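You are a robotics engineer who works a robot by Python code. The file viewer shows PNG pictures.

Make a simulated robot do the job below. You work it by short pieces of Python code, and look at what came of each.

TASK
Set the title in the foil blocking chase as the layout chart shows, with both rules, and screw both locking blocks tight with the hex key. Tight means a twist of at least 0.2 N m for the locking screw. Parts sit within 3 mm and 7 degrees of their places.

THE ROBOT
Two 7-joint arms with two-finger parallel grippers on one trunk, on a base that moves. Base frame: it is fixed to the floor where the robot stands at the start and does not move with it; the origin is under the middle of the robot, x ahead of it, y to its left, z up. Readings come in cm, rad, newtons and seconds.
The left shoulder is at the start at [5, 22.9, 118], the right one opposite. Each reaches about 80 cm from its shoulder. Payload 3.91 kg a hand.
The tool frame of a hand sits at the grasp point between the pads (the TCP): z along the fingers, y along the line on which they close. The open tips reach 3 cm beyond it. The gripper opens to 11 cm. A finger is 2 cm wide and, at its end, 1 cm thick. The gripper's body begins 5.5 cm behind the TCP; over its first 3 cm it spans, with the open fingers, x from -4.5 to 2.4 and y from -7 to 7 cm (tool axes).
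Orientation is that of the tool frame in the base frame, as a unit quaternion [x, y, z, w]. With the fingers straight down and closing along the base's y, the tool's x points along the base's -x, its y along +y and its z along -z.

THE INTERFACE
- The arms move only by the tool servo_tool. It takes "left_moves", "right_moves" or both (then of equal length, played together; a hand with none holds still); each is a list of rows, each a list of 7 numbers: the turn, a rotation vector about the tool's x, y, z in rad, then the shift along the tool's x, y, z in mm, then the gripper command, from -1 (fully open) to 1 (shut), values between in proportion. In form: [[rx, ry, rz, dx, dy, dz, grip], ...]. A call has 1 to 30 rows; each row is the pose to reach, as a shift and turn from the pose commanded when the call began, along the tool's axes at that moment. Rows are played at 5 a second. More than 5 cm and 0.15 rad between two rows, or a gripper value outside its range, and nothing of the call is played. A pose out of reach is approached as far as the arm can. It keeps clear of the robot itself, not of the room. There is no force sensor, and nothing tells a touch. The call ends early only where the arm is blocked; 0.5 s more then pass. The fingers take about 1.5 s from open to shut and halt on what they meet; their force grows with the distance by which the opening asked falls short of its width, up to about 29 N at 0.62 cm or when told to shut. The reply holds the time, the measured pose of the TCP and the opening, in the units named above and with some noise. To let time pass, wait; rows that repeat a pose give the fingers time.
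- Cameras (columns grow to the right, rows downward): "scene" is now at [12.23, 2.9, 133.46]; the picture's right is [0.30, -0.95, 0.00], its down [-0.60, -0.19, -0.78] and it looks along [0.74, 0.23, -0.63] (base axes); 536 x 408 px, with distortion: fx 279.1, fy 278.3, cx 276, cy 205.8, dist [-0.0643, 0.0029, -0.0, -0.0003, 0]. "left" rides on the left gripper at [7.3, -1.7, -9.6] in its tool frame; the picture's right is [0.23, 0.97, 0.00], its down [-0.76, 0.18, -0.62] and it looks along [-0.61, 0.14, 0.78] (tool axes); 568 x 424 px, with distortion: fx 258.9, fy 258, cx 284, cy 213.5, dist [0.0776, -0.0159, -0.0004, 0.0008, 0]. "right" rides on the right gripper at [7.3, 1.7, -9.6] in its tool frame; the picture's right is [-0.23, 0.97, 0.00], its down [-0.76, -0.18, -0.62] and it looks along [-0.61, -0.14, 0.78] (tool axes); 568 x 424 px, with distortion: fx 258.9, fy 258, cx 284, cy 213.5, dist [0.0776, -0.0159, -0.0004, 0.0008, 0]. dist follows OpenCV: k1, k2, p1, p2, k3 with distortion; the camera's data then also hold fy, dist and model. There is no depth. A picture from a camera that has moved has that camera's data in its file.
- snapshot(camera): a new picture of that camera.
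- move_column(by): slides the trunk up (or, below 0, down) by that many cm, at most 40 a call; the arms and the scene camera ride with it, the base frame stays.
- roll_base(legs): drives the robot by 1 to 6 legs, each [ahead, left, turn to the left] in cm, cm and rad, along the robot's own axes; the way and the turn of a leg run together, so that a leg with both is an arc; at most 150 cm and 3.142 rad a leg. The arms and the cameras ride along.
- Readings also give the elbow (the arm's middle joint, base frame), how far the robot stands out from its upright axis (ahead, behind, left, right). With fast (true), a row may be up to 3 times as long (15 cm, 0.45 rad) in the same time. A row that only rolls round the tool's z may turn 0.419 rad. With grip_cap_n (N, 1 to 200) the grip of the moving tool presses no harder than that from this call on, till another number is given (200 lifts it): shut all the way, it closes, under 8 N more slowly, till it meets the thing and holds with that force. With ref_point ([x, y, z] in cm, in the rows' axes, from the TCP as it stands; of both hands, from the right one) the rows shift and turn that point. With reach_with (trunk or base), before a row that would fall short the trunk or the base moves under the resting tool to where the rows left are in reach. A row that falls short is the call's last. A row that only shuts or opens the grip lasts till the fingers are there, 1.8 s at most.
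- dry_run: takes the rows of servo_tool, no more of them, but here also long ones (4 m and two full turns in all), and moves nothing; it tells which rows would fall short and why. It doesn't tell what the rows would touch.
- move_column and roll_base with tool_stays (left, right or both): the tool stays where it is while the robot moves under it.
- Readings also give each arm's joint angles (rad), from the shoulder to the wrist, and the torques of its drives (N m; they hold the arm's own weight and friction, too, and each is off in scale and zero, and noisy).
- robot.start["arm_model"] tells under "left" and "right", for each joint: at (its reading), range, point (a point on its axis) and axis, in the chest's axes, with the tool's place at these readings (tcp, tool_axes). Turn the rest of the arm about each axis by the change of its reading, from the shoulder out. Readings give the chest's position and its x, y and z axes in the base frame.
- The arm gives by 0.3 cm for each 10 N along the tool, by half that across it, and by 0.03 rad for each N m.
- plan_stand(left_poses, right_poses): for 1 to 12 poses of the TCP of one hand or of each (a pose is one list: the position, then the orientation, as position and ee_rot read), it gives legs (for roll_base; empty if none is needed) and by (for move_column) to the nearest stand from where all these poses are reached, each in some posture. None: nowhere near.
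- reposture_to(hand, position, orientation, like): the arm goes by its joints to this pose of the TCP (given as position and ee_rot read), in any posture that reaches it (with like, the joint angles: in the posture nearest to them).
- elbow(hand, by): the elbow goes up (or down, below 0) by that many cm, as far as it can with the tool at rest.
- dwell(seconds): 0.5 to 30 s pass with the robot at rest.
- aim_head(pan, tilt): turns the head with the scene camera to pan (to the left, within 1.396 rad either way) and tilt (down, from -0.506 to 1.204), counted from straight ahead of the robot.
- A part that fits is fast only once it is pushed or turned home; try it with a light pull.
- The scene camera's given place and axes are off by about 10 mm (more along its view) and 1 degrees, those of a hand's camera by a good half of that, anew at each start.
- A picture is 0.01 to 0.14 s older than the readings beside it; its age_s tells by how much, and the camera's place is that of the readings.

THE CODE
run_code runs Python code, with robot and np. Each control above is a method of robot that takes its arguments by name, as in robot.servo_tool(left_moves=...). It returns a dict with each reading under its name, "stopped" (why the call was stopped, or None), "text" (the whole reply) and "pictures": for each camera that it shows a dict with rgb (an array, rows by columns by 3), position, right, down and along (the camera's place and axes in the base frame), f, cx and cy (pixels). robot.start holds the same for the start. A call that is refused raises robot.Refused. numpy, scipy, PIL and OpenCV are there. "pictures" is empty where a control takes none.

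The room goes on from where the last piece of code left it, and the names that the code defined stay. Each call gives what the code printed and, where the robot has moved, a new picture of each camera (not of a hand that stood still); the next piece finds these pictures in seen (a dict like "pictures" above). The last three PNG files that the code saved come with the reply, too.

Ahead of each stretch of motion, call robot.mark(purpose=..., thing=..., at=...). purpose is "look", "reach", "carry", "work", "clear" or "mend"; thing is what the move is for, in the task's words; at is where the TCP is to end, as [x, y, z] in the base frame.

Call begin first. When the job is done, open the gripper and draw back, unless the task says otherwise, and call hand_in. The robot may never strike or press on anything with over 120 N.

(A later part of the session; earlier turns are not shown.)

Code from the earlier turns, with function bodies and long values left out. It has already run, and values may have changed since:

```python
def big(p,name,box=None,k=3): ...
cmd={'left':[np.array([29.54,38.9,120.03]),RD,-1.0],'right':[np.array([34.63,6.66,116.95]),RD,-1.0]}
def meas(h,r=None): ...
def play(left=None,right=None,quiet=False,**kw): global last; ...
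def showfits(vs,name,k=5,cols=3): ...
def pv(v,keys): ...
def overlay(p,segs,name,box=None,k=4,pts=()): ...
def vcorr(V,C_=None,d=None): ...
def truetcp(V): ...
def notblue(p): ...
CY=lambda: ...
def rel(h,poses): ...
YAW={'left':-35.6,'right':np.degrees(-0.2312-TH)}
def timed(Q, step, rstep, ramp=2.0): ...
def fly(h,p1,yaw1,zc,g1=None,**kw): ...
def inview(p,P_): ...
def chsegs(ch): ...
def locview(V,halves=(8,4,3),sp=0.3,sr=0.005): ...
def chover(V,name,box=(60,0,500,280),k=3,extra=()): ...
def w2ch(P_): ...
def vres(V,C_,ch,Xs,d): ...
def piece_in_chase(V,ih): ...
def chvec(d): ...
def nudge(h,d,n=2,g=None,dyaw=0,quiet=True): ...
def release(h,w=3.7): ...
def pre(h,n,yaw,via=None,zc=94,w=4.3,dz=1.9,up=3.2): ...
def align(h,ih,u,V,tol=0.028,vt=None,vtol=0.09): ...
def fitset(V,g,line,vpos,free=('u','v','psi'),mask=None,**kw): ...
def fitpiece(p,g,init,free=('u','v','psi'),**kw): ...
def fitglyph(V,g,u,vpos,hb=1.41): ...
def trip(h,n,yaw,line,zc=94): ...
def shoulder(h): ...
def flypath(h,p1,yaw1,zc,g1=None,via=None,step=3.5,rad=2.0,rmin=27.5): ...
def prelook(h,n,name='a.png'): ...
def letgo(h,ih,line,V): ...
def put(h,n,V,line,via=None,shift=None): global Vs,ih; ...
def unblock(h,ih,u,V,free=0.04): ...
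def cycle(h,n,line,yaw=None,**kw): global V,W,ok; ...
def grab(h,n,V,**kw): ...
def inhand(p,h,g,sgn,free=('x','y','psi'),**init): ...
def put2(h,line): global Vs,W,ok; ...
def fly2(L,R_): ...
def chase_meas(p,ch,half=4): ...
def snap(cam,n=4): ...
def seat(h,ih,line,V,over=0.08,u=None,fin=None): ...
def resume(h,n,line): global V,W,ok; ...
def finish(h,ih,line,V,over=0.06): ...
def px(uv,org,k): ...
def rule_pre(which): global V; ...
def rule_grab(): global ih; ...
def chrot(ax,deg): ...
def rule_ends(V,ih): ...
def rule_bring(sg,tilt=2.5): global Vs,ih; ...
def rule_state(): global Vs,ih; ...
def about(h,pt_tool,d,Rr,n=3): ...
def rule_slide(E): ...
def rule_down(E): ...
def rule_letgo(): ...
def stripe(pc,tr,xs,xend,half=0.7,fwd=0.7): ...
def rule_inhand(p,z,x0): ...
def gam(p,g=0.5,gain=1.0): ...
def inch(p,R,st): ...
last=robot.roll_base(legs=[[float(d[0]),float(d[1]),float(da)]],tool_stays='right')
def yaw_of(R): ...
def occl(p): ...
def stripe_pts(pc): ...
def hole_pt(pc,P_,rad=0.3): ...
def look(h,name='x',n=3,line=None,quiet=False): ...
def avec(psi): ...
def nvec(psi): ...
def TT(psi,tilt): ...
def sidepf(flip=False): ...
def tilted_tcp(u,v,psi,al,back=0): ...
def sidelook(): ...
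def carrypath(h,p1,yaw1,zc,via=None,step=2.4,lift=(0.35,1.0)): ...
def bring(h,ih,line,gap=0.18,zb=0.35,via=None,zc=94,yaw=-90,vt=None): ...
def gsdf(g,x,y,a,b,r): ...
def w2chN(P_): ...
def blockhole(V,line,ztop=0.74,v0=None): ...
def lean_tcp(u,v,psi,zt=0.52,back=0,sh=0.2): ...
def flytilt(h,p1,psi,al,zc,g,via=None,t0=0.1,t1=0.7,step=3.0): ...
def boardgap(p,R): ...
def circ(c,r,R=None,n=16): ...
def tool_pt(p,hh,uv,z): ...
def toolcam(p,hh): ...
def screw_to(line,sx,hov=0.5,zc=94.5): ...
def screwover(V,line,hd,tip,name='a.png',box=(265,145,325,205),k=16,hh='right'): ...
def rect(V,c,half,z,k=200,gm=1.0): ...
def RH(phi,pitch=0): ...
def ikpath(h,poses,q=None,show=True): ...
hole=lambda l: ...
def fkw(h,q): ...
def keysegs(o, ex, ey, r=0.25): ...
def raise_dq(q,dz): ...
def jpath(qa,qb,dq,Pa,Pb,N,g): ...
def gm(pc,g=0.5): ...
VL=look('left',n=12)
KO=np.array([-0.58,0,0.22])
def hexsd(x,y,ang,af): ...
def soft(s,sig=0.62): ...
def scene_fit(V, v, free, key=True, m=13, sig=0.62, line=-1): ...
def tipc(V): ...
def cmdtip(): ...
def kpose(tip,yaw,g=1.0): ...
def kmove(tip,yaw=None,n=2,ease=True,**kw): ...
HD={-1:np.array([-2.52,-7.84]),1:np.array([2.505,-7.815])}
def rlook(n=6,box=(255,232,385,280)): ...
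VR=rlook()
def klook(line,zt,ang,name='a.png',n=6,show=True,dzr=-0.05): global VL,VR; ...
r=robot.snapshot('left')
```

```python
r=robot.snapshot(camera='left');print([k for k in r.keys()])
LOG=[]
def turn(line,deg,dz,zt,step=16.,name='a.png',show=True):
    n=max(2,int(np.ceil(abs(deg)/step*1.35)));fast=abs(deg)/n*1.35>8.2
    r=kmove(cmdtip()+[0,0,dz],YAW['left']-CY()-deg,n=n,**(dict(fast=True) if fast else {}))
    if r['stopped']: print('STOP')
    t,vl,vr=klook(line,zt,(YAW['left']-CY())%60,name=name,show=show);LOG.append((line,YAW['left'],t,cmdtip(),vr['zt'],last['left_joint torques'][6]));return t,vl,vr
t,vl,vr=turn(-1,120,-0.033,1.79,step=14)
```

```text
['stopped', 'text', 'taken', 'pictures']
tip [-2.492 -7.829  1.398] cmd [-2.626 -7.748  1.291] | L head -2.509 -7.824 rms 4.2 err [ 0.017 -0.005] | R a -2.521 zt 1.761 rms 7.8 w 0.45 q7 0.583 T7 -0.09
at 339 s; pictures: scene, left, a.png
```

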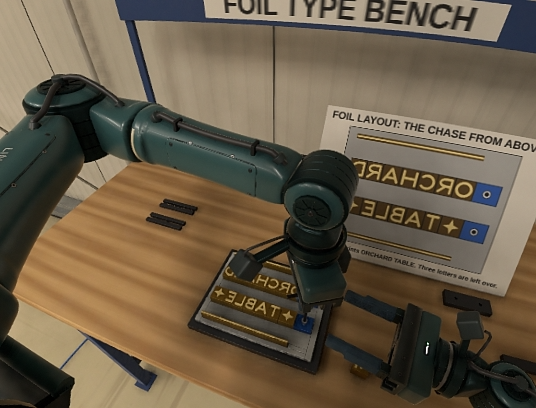

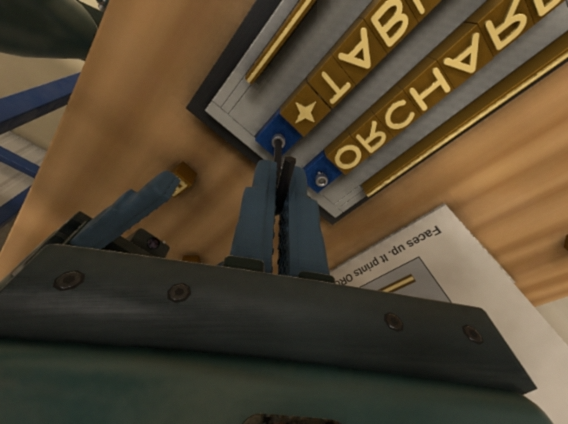

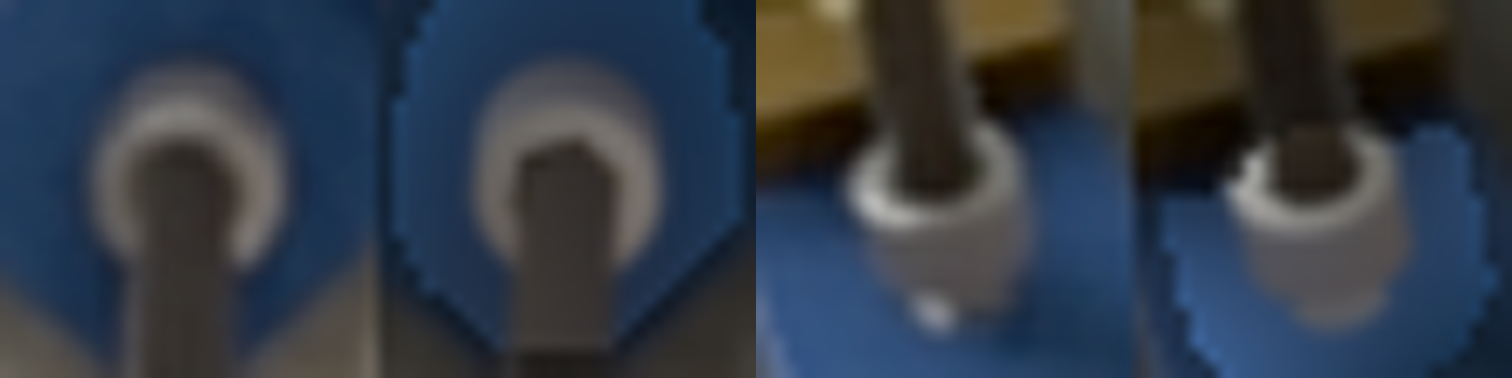

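```python
t,vl,vr=turn(-1,180,-0.05,1.73,step=18)
print(last['left_joint torques'],last['left_joint angles'])
```

```text
tip [-2.502 -7.903  1.397] cmd [-2.626 -7.748  1.241] | L head -2.484 -7.921 rms 7.9 err [-0.018  0.018] | R a -2.497 zt 1.714 rms 9.4 w 0.45 q7 -2.555 T7 -0.06
[9.73, -0.11, 7.02, 0.9, 0.35, -0.43, -0.06] [1.613, 0.513, -1.689, 2.115, 1.545, -1.466, -2.555]
at 342 s; pictures: scene, right, left, a.png
```

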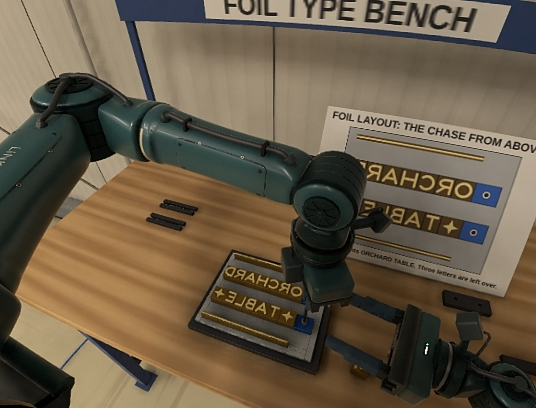

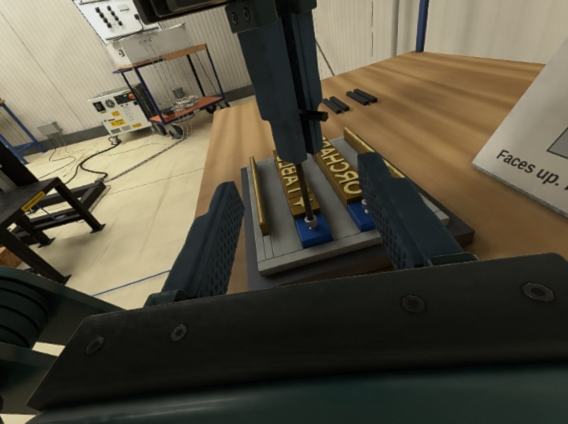

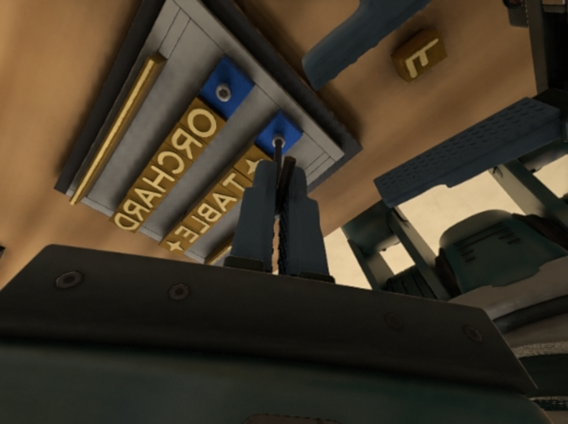

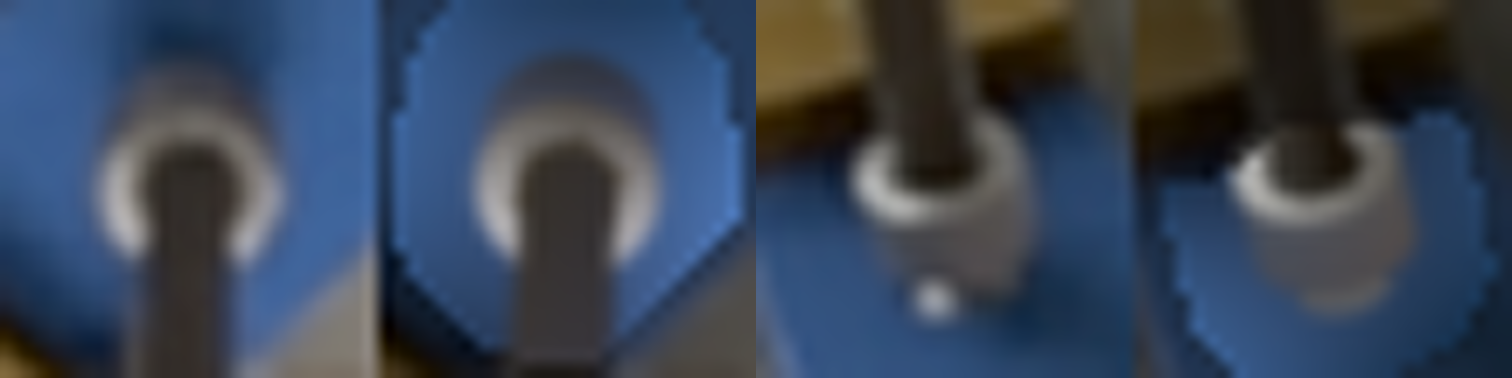

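```python
def rewind(line,zt,yaw1=62,hov=0.2,xy=None):
    t0=cmdtip();y0=YAW['left']-CY();xy=t0[:2] if xy is None else np.array(xy);up=np.r_[t0[:2],zt+0.34];en=np.r_[xy,zt+hov]
    P_=[kpose(t0*.45+up*.55,y0+1),kpose(up,y0+2)];n=int(np.ceil((yaw1-y0)/24.*1.28))
    for i in range(1,n+1):
        s=i/n;s2=s-0.25*np.sin(2*np.pi*s)/(2*np.pi);k=np.clip((s-.75)/.25,0,1);P_.append(kpose(up*(1-k)+en*k,y0+2+(yaw1-y0-2)*s2))
    r=play(left=P_,quiet=True,fast=True);YAW['left']=yaw1+CY();return r
ZT=1.74
rewind(-1,ZT,62,0.22,xy=[-2.62,-7.75])
t,vl,vr=klook(-1,ZT,2)
k=dict(ka=t[0],kb=t[1],kz=t[2],kax=np.array([0,0,1.]))
for a0 in(-15,15): print(pv(scene_fit(VR,dict(a=vr['a'],b=HD[-1][1],zt=vr['zt'],ang=a0,**k),('a','zt','ang')),('a','zt','ang')))
```

```text
tip [-2.639 -7.851  2.009] cmd [-2.62 -7.75  1.96] | L head -2.527 -7.920 rms 4.8 err [-0.113  0.069] | R a -2.528 zt 1.699 rms 8.7 w 0.45 q7 2.73 T7 -0.01
a=-2.524 zt=1.628 ang=-22.131 rms=8.369
a=-2.525 zt=1.622 ang=13.599 rms=8.408
at 347 s; pictures: scene, right, left, a.png
```

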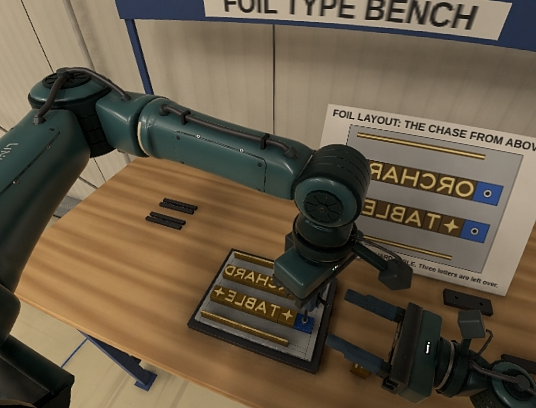

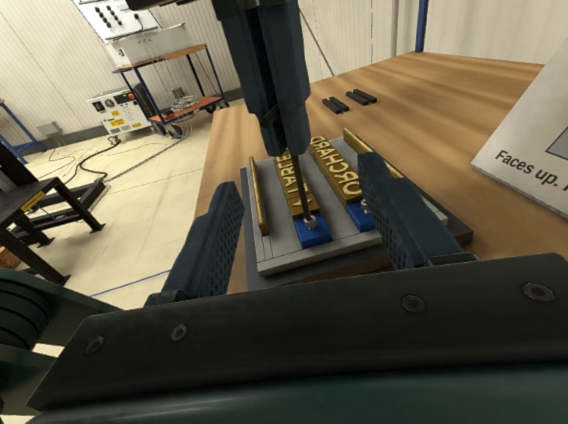

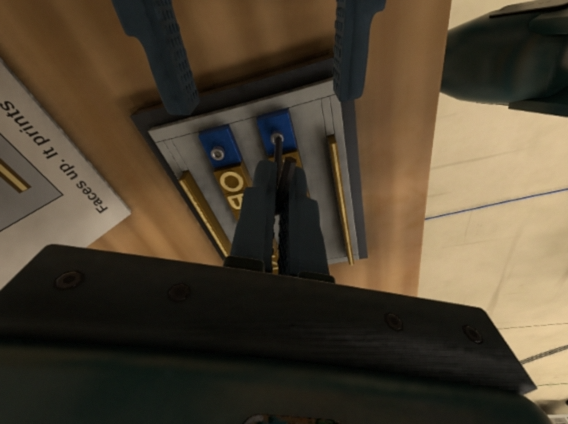

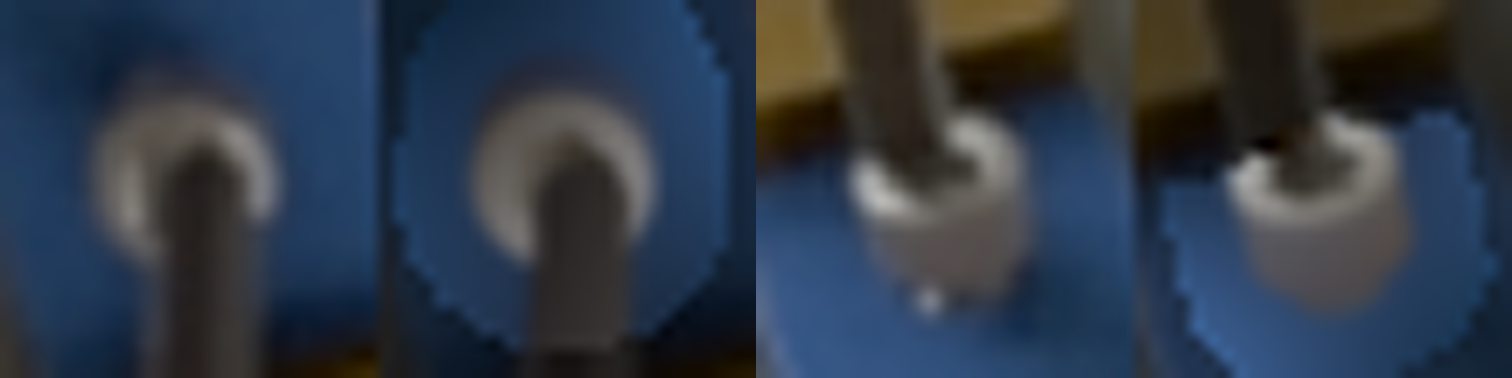

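```python
def kerr(t,vl):
    y=np.radians(YAW['left']);return t[:2]-[vl['a'],vl['b']]-0.03*np.array([np.cos(y),np.sin(y)])
def enter(line,zt,t,vl,name='a.png'):
    e=kerr(t,vl);c=cmdtip();dz=t[2]-c[2];y=YAW['left']-CY();xy=c[:2]-e*0.9
    play(left=[kpose([*xy,min(c[2],zt+0.12-dz)],y),kpose([*xy,zt-0.05-dz],y),kpose([*xy,zt-0.22-dz],y)],quiet=True)
    return klook(line,zt,y%60,name=name)
t,vl,vr=enter(-1,ZT,t,vl);print(kerr(t,vl),ZT-t[2])
```

```text
tip [-2.464 -7.794  1.631] cmd [-2.506 -7.788  1.471] | L head -2.523 -7.905 rms 5.4 err [0.059 0.111] | R a -2.516 zt 1.700 rms 8.3 w 0.45 q7 2.726 T7 -0.02
[0.045 0.085] 0.10856755951492914
at 347 s; pictures: scene, right, left, a.png
```

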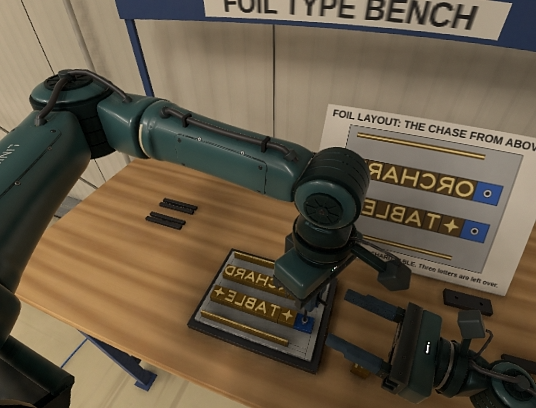

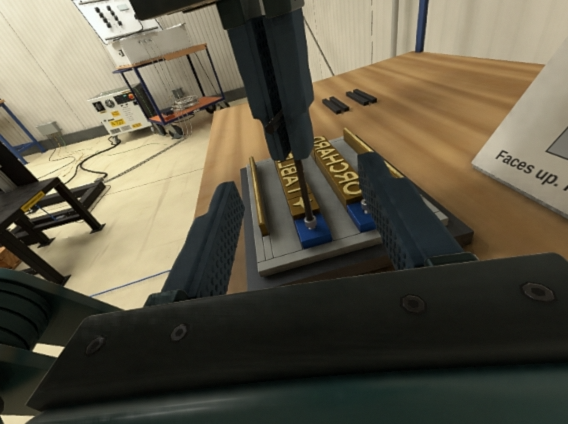

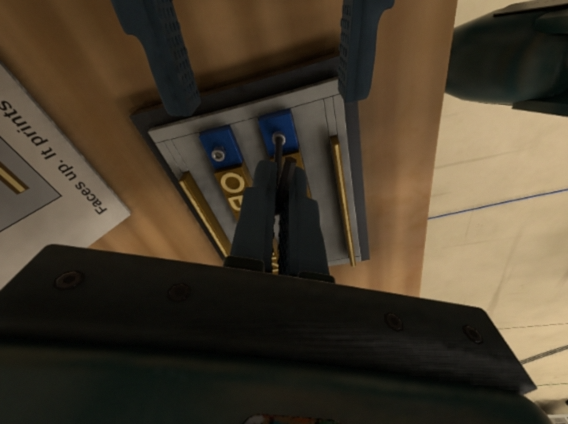

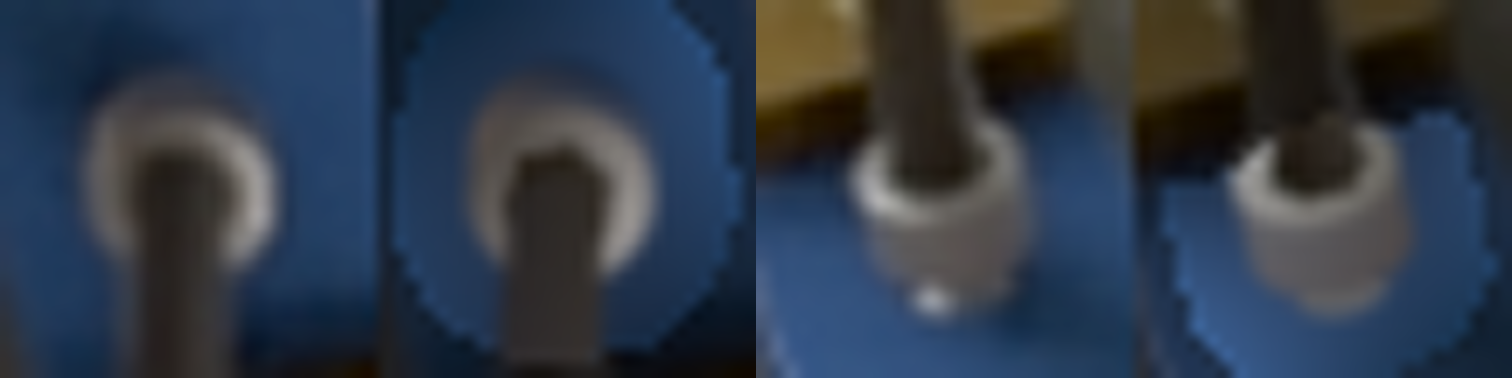

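```python
kmove(cmdtip()+[-0.05,-0.05,-0.15],YAW['left']-CY()-4,n=2)
t,vl,vr=klook(-1,ZT,0);print(kerr(t,vl),ZT-t[2])
```

```text
tip [-2.478 -7.79   1.508] cmd [-2.556 -7.838  1.321] | L head -2.535 -7.911 rms 4.9 err [0.057 0.121] | R a -2.518 zt 1.709 rms 7.2 w 0.45 q7 2.665 T7 -0.04
[0.041 0.095] 0.23152089750997162
at 348 s; pictures: scene, left, a.png
```

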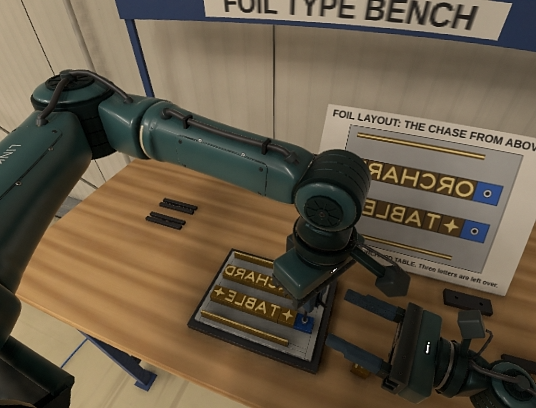

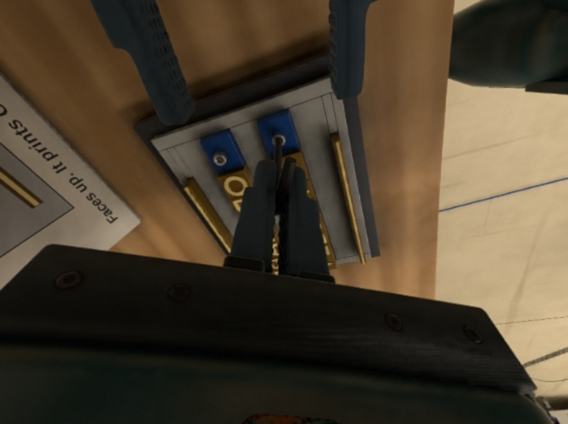

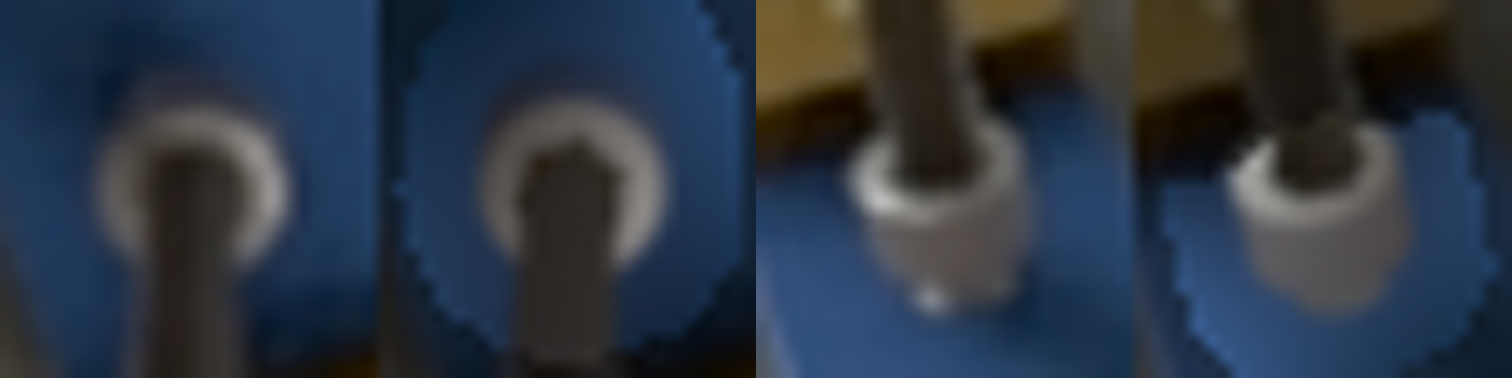

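```python
def stroke(line,zt,deg=300,zc=None,xy=None,step=20.,name='a.png'):
    c=cmdtip();y0=YAW['left']-CY();xy=c[:2] if xy is None else np.array(xy);z0=zt-0.52 if zc is None else zc
    P_=[kpose([*(c[:2]+xy)/2,z0],y0-3)];n=max(2,int(np.ceil(deg/step*1.3)))
    for i in range(1,n+1):
        s=i/n;s=s-0.3*np.sin(2*np.pi*s)/(2*np.pi);P_.append(kpose([*xy,z0-deg/3600*s],y0-3-(deg-3)*s))
    r=play(left=P_,quiet=True,fast=True);YAW['left']=y0-deg+CY()
    t,vl,vr=klook(line,zt-deg/3600,(y0-deg)%60,name=name);LOG.append((line,YAW['left'],t,cmdtip(),vr['zt'],last['left_joint torques'][6]));return t,vl,vr
t,vl,vr=stroke(-1,ZT,300,xy=[-2.58,-7.79]);ZT-=0.083
```

```text
tip [-2.523 -7.888  1.423] cmd [-2.58  -7.79   1.137] | L head -2.479 -7.923 rms 7.4 err [-0.044  0.035] | R a -2.493 zt 1.616 rms 8.7 w 0.45 q7 -2.588 T7 -0.07
at 353 s; pictures: scene, left, a.png
```

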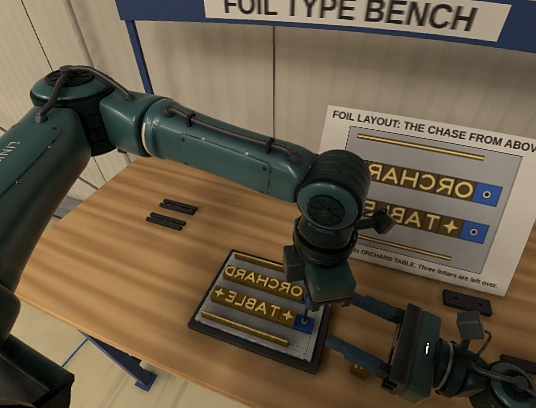

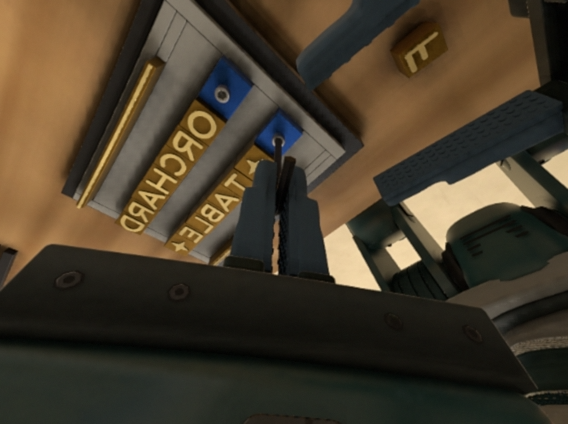

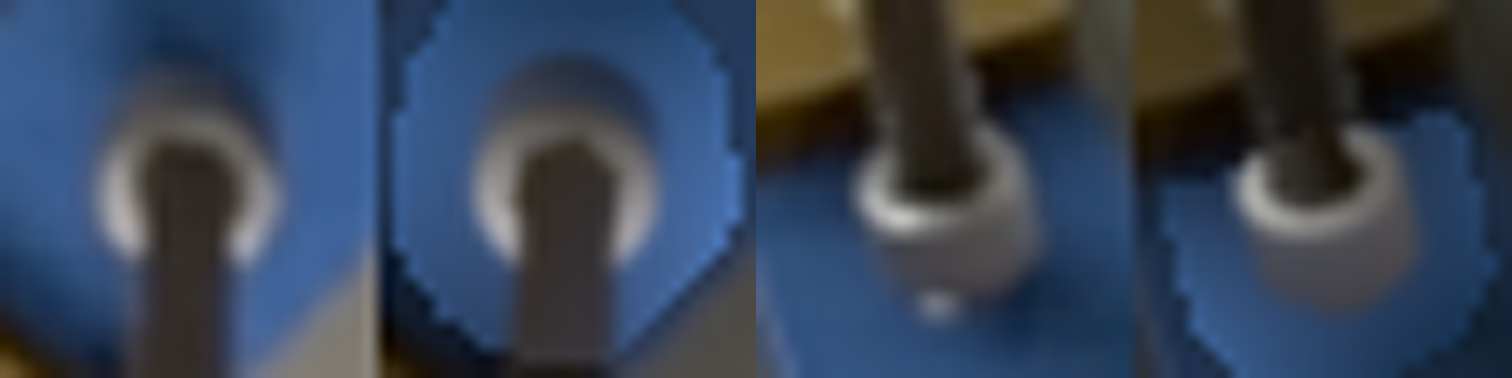

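```python
tl,Rl=truetcp(VL);ks=keysegs(tl+Rl.apply(KO),Rl.apply([0,0,1]),Rl.apply([1,0,0]))
overlay(gm(vcorr(VL)),ks,'a.png',(245,105,315,185),12);overlay(gm(vcorr(VR)),ks,'b.png',(250,70,360,240),6)
print(meas('left')[0]-cmd['left'][0],last['left_joint torques'])
```

```text
[-0.063 -0.047  0.225] [8.07, -0.25, 6.3, 0.72, -0.11, 0.31, -0.07]
at 353 s; pictures: a.png, b.png
```

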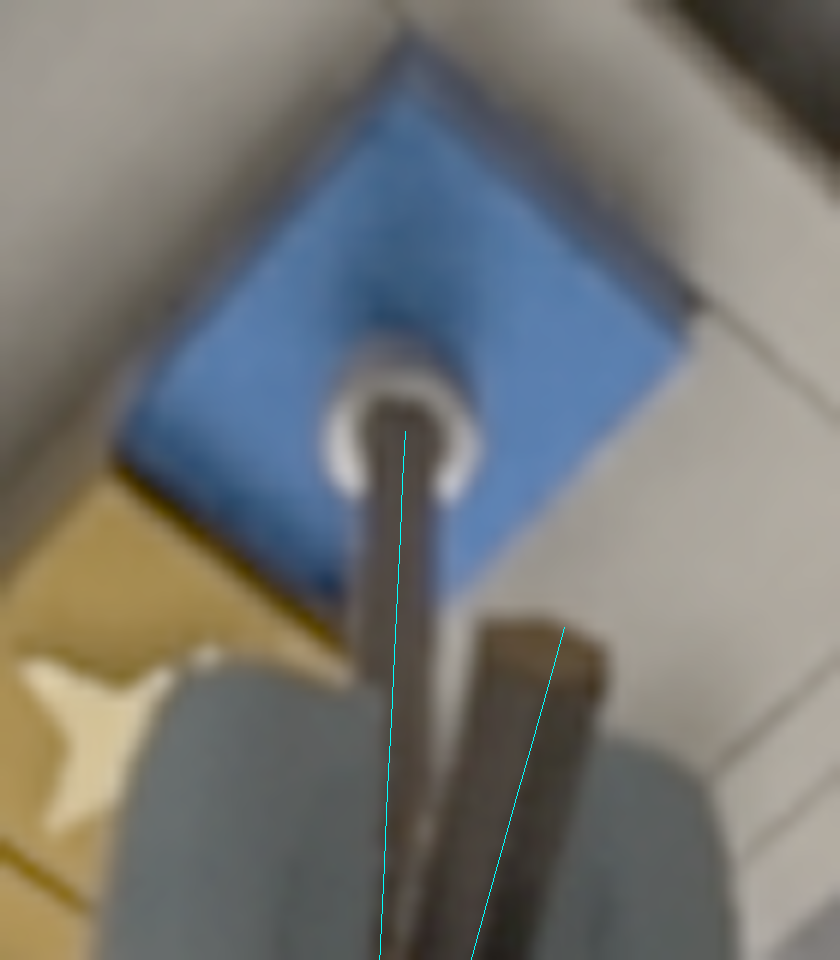

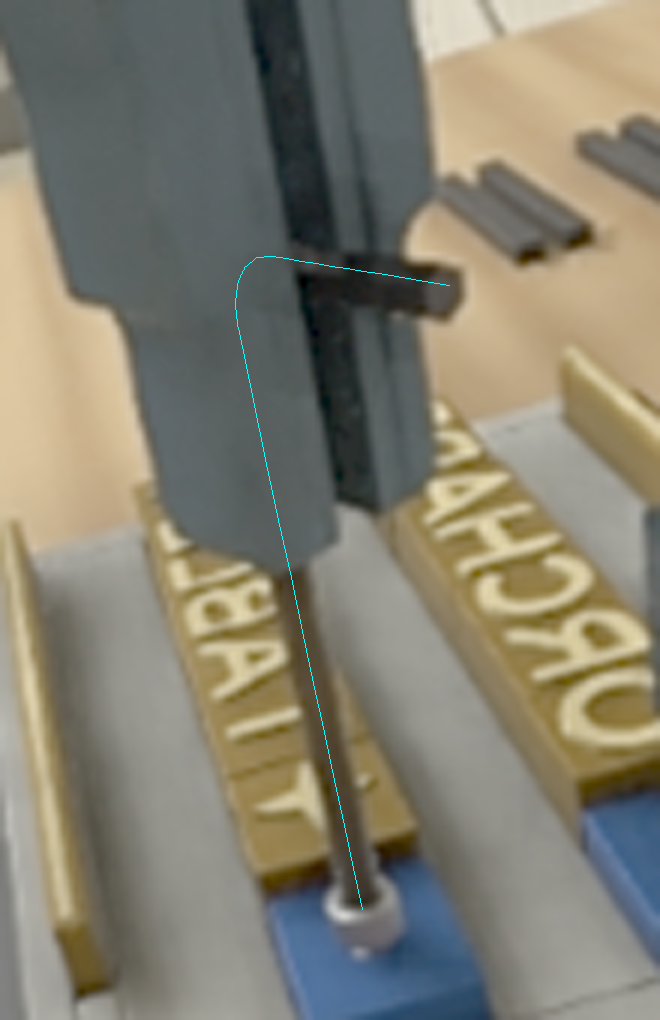

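```python
def reseat(line,zt,xy,yaw1):
    rewind(line,zt,yaw1,0.2,xy=xy);t,vl,vr=klook(line,zt,yaw1%60,name='a.png')
    assert np.linalg.norm(kerr(t,vl))<0.3
    t,vl,vr=enter(line,zt,t,vl,name='b.png');print('depth %.2f'%(zt-t[2]),kerr(t,vl));return t,vl,vr
ZT=1.655
t,vl,vr=reseat(-1,ZT,[-2.53,-7.80],60)
if ZT-t[2]>0.12:
    t,vl,vr=stroke(-1,ZT,300,zc=ZT-0.47,xy=[-2.57,-7.79],name='c.png');ZT-=0.083
```

```text
tip [-2.506 -7.888  1.9  ] cmd [-2.53  -7.8    1.855] | L head -2.529 -7.909 rms 4.7 err [0.023 0.021] | R a -2.512 zt 1.645 rms 9.4 w 0.45 q7 2.697 T7 0.01
tip [-2.481 -7.835  1.531] cmd [-2.538 -7.795  1.39 ] | L head -2.531 -7.884 rms 5.3 err [0.05  0.049] | R a -2.507 zt 1.612 rms 7.7 w 0.45 q7 2.695 T7 0.03
depth 0.12 [0.035 0.023]
tip [-2.491 -7.901  1.423] cmd [-2.57  -7.79   1.102] | L head -2.481 -7.915 rms 7.4 err [-0.01   0.014] | R a -2.501 zt 1.530 rms 6.7 w 0.45 q7 -2.557 T7 -0.04
at 362 s; pictures: scene, a.png, b.png, c.png
```

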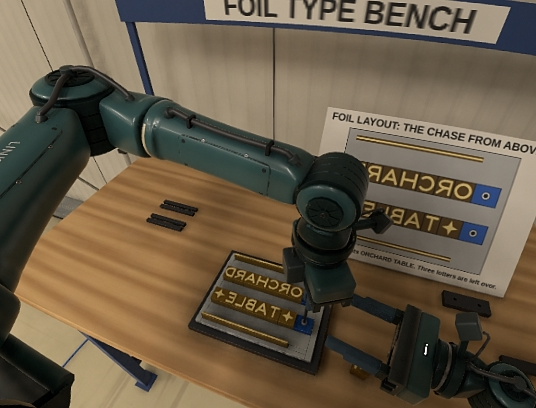

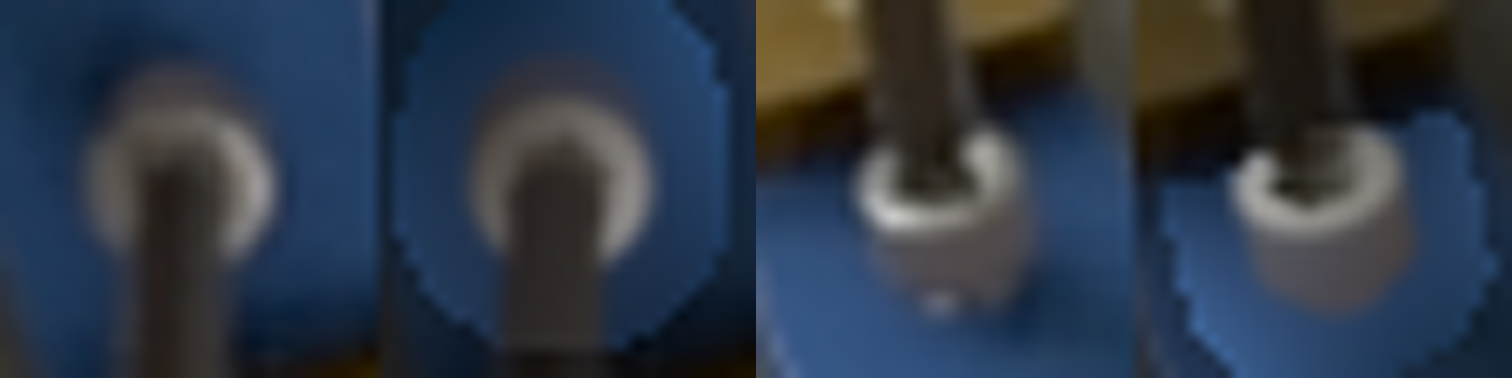

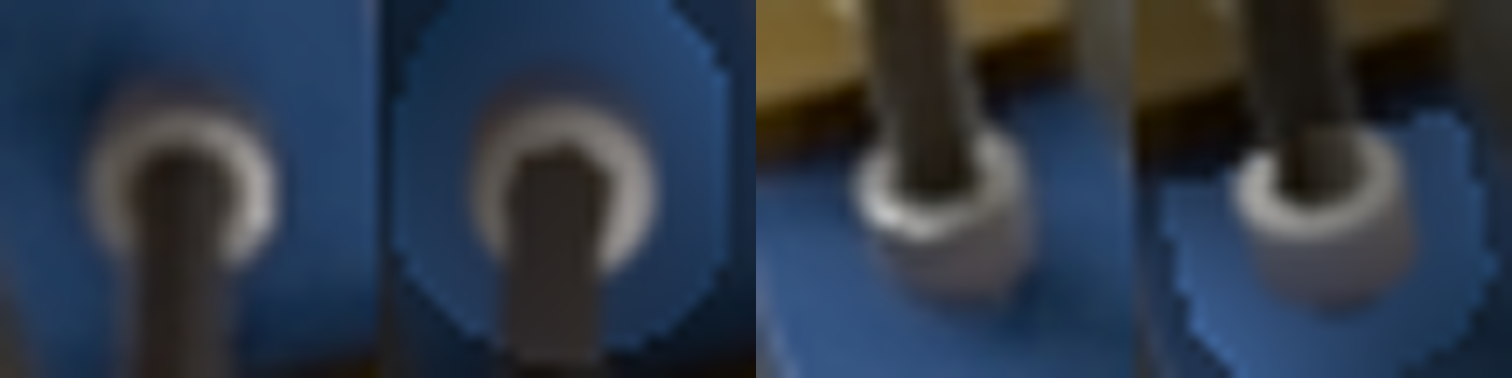

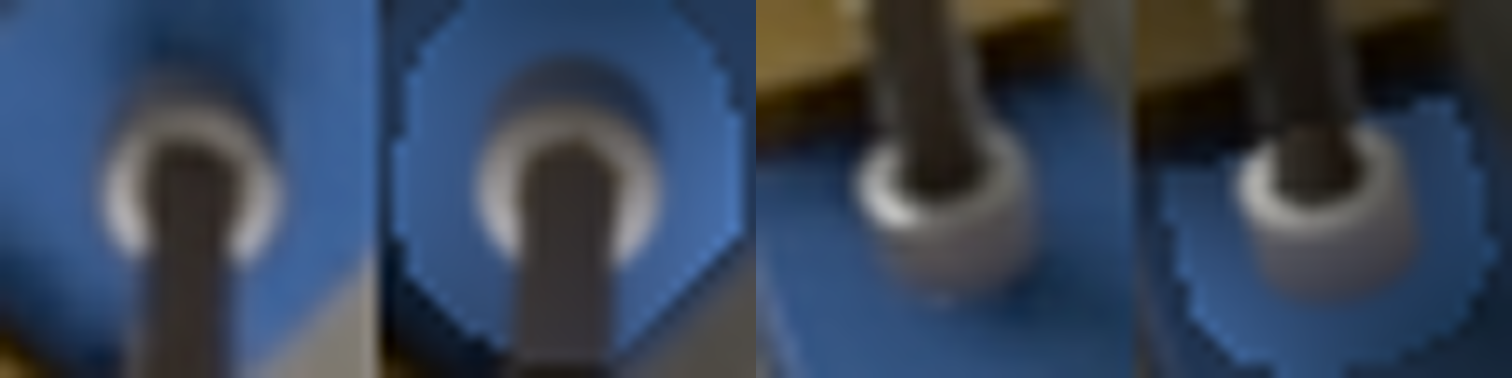

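```python
print(meas('left')[0]-cmd['left'][0],last['left_joint torques'],last['left_joint angles'],last['chest position'])
tl,Rl=truetcp(VL);ks=keysegs(tl+Rl.apply(KO),Rl.apply([0,0,1]),Rl.apply([1,0,0]))
overlay(gm(vcorr(VR)),ks,'b.png',(250,70,360,240),6);chover(VL,'a.png',(40,0,380,270),4);print(VL['sd'],VL['d'],VR['shift'],len(VL['ch']),len(VL['lm']))
for l in LOG: print(l)
```

```text
[ 0.051 -0.041  0.37 ] [8.59, -0.82, 6.42, 0.24, -0.35, 0.02, -0.04] [1.644, 0.499, -1.728, 2.103, 1.564, -1.44, -2.557] [30.74, -3.99, 119.38]
[0.033 0.044 0.021 0.003 0.002 0.001] [ 0.163 -0.186  0.063 -0.001  0.     0.001] [0.355 0.055] 23 5
(-1, np.float64(-59.85065521630248), array([-2.492, -7.829,  1.398]), array([-2.626, -7.748,  1.291]), np.float64(1.7114246878166768), -0.09)
(-1, np.float64(-239.85065521630247), array([-2.502, -7.903,  1.397]), array([-2.626, -7.748,  1.241]), np.float64(1.6638145490572787), -0.06)
(-1, np.float64(-241.85065521630247), array([-2.523, -7.888,  1.423]), array([-2.58 , -7.79 ,  1.137]), np.float64(1.5660887195739304), -0.07)
(-1, np.float64(-239.85065521630247), array([-2.491, -7.901,  1.423]), array([-2.57 , -7.79 ,  1.102]), np.float64(1.4797921273940795), -0.04)
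at 362 s; pictures: b.png, a.png
```

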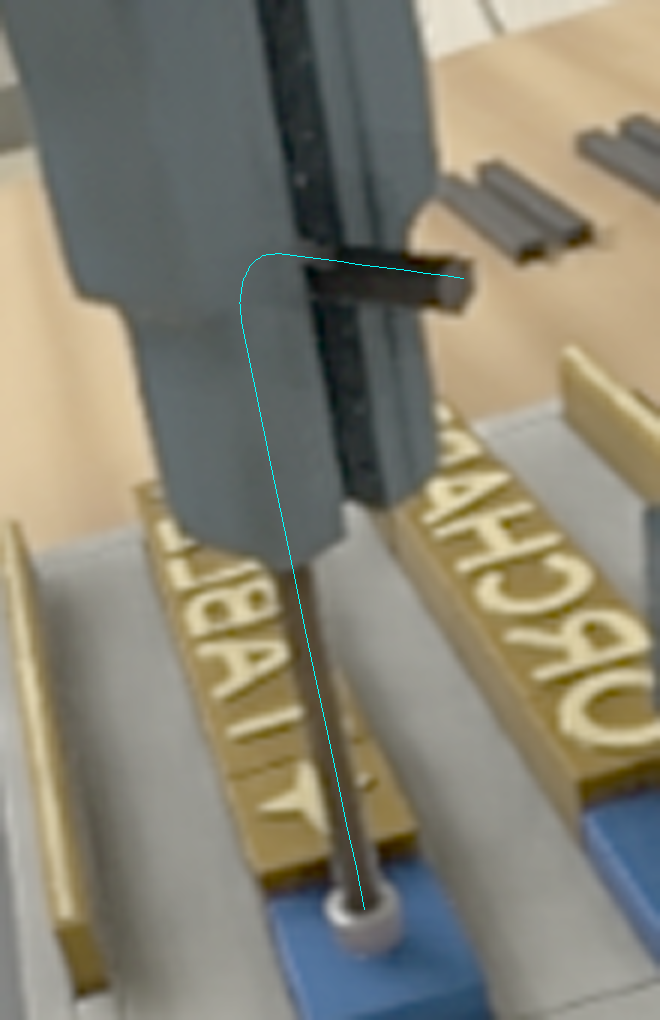

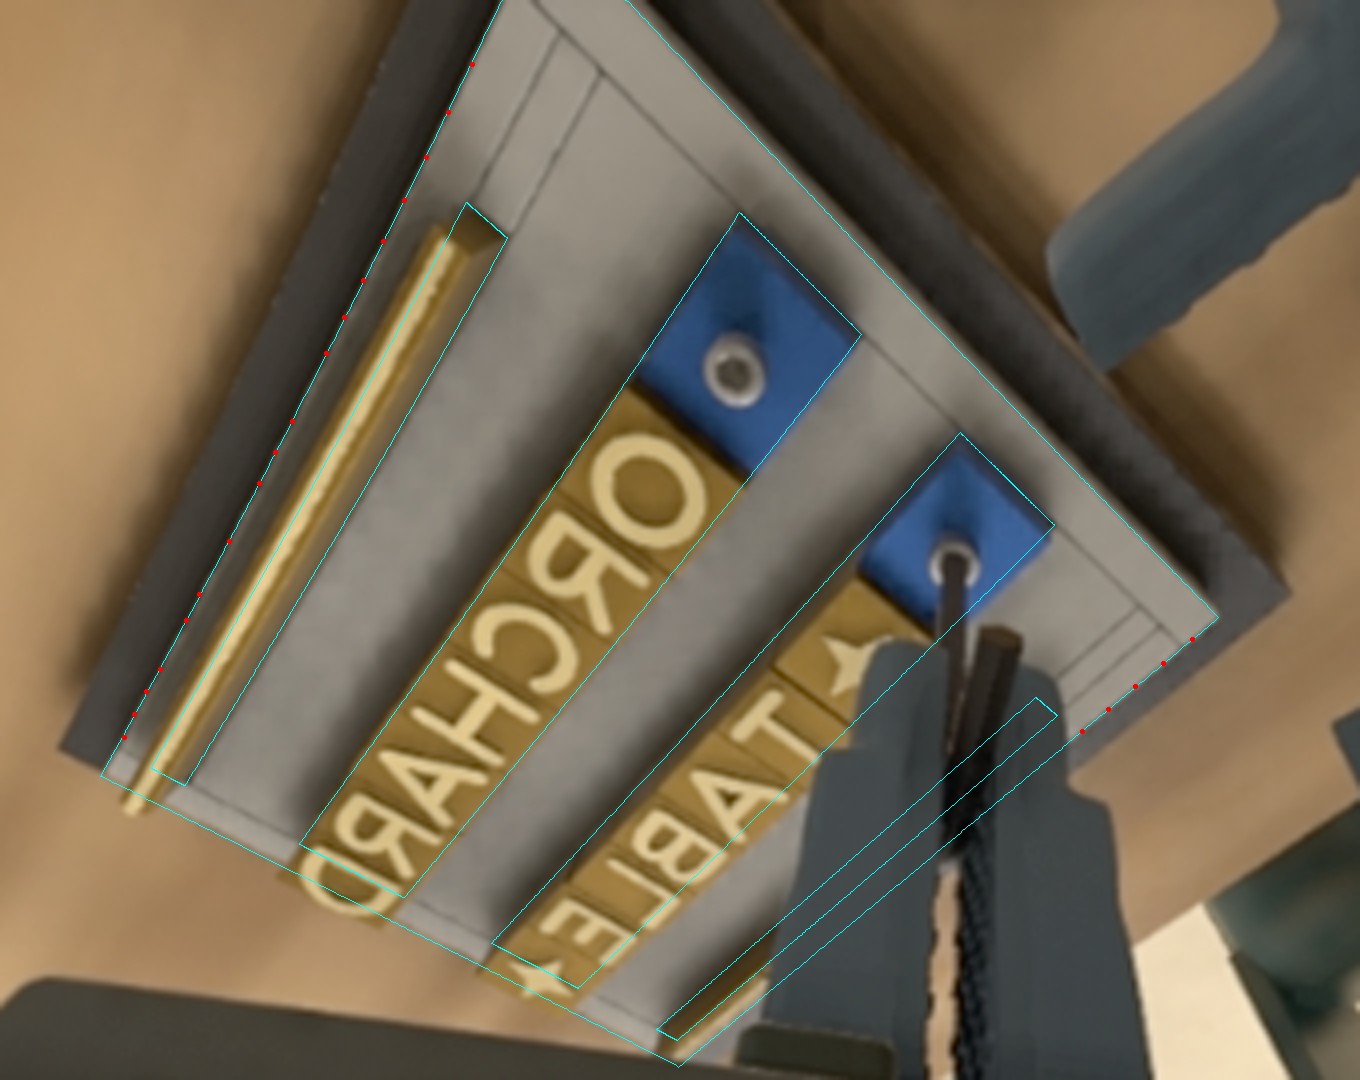

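```python
def enter(line,zt,t,vl,name='a.png',dep=0.45):
    e=kerr(t,vl);c=cmdtip();y=YAW['left']-CY();xy=c[:2]-e*0.85
    play(left=[kpose([*xy,min(c[2],zt+0.07)],y),kpose([*xy,zt-0.15],y),kpose([*xy,zt-0.33],y),kpose([*xy,zt-dep],y)],quiet=True)
    return klook(line,zt,y%60,name=name)
ZT=1.57
rewind(-1,ZT,64,0.2,xy=[-2.54,-7.80]);t,vl,vr=klook(-1,ZT,4,name='a.png');print(last['left_joint torques'])
assert np.linalg.norm(kerr(t,vl))<0.25
t,vl,vr=enter(-1,ZT,t,vl,name='b.png');print('depth %.2f'%(ZT-t[2]),kerr(t,vl),last['left_joint torques'],meas('left')[0]-cmd['left'][0])
```

```text
tip [-2.471 -7.857  1.741] cmd [-2.54 -7.8   1.77] | L head -2.518 -7.907 rms 4.9 err [0.048 0.05 ] | R a -2.507 zt 1.519 rms 7.6 w 0.45 q7 2.761 T7 0.01
[10.65, 0.23, 9.24, -0.21, 0.14, 0.04, 0.01]
tip [-2.517 -7.885  1.208] cmd [-2.57  -7.819  1.12 ] | L head -2.519 -7.919 rms 4.2 err [0.002 0.034] | R a -2.507 zt 1.528 rms 6.5 w 0.45 q7 2.768 T7 -0.05
depth 0.36 [-0.011  0.007] [9.03, 0.12, 7.57, -0.26, 0.2, 0.33, -0.05] [-0.015 -0.097  0.151]
at 368 s; pictures: scene, left, a.png, b.png
```

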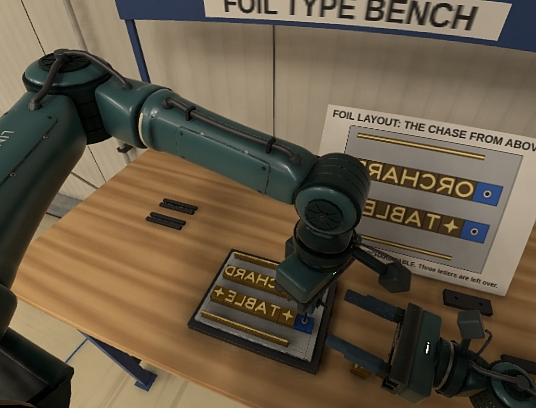

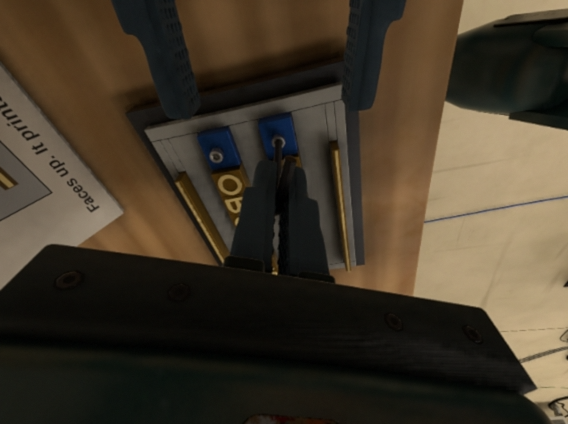

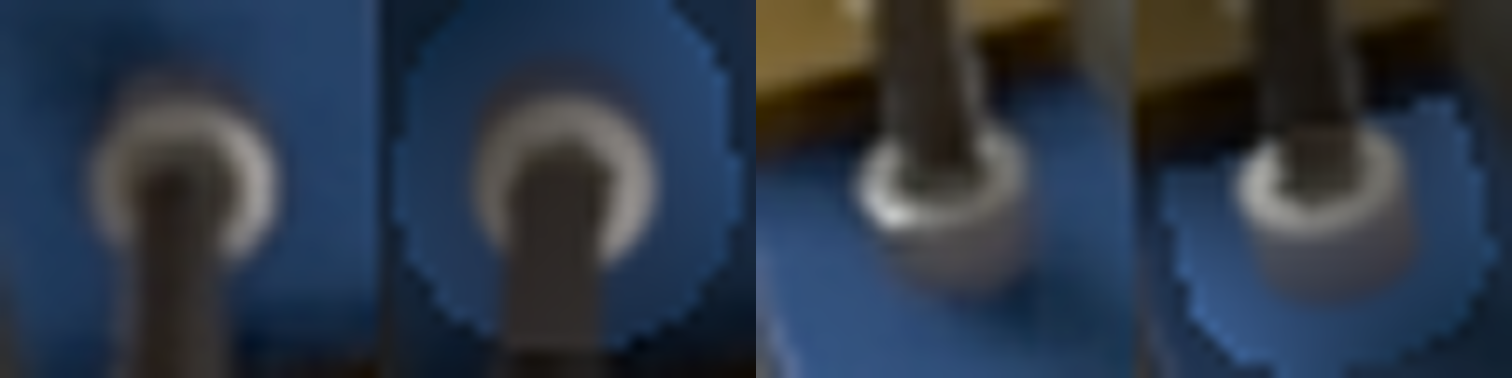

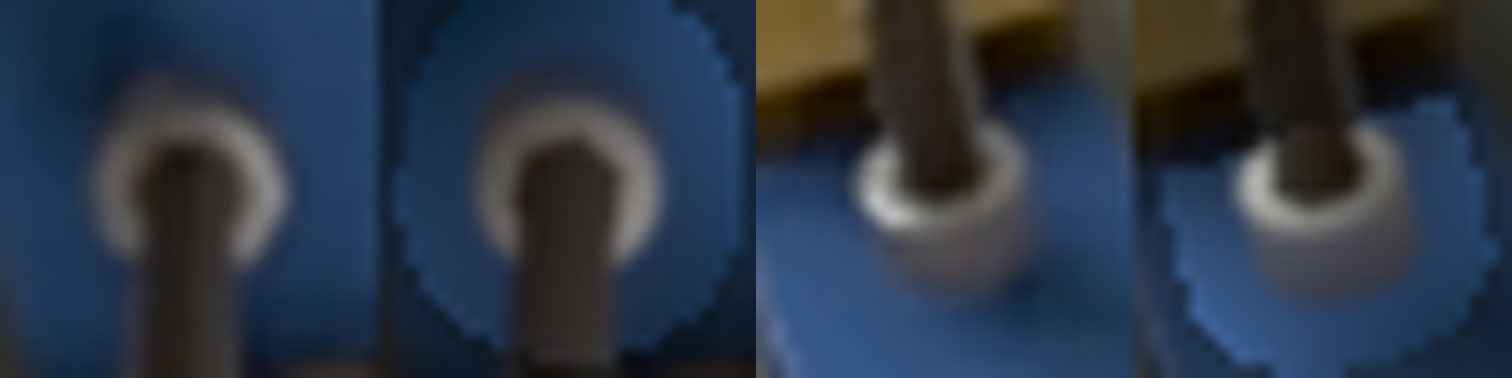

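```python
t,vl,vr=stroke(-1,ZT,304,zc=ZT-0.46,xy=[-2.57,-7.80],name='a.png');ZT-=0.083;print('depth %.2f'%(ZT-t[2]))
assert last['left_joint torques'][6]>-0.15 and last['left_gripper_width']<0.5
rewind(-1,ZT,64,0.2,xy=[-2.56,-7.81]);t,vl,vr=klook(-1,ZT,4,name='b.png')
assert np.linalg.norm(kerr(t,vl))<0.25
t,vl,vr=enter(-1,ZT,t,vl,name='c.png');print('depth %.2f'%(ZT-t[2]),kerr(t,vl),last['left_joint torques'],meas('left')[0]-cmd['left'][0])
```

```text
tip [-2.505 -7.93   1.139] cmd [-2.57  -7.8    1.026] | L head -2.480 -7.911 rms 7.7 err [-0.025 -0.018] | R a -2.499 zt 1.452 rms 6.7 w 0.45 q7 -2.552 T7 -0.05
depth 0.35
tip [-2.529 -7.896  1.763] cmd [-2.56  -7.81   1.687] | L head -2.506 -7.908 rms 4.4 err [-0.023  0.012] | R a -2.520 zt 1.409 rms 8.7 w 0.45 q7 2.756 T7 0.0
tip [-2.516 -7.892  1.129] cmd [-2.529 -7.797  1.037] | L head -2.520 -7.917 rms 4.3 err [0.004 0.025] | R a -2.501 zt 1.447 rms 6.4 w 0.45 q7 2.756 T7 0.0
depth 0.36 [-0.009 -0.002] [10.0, -0.31, 7.88, -0.11, 0.23, -0.24, 0.0] [-0.022 -0.004  0.094]
at 377 s; pictures: scene, a.png, b.png, c.png
```

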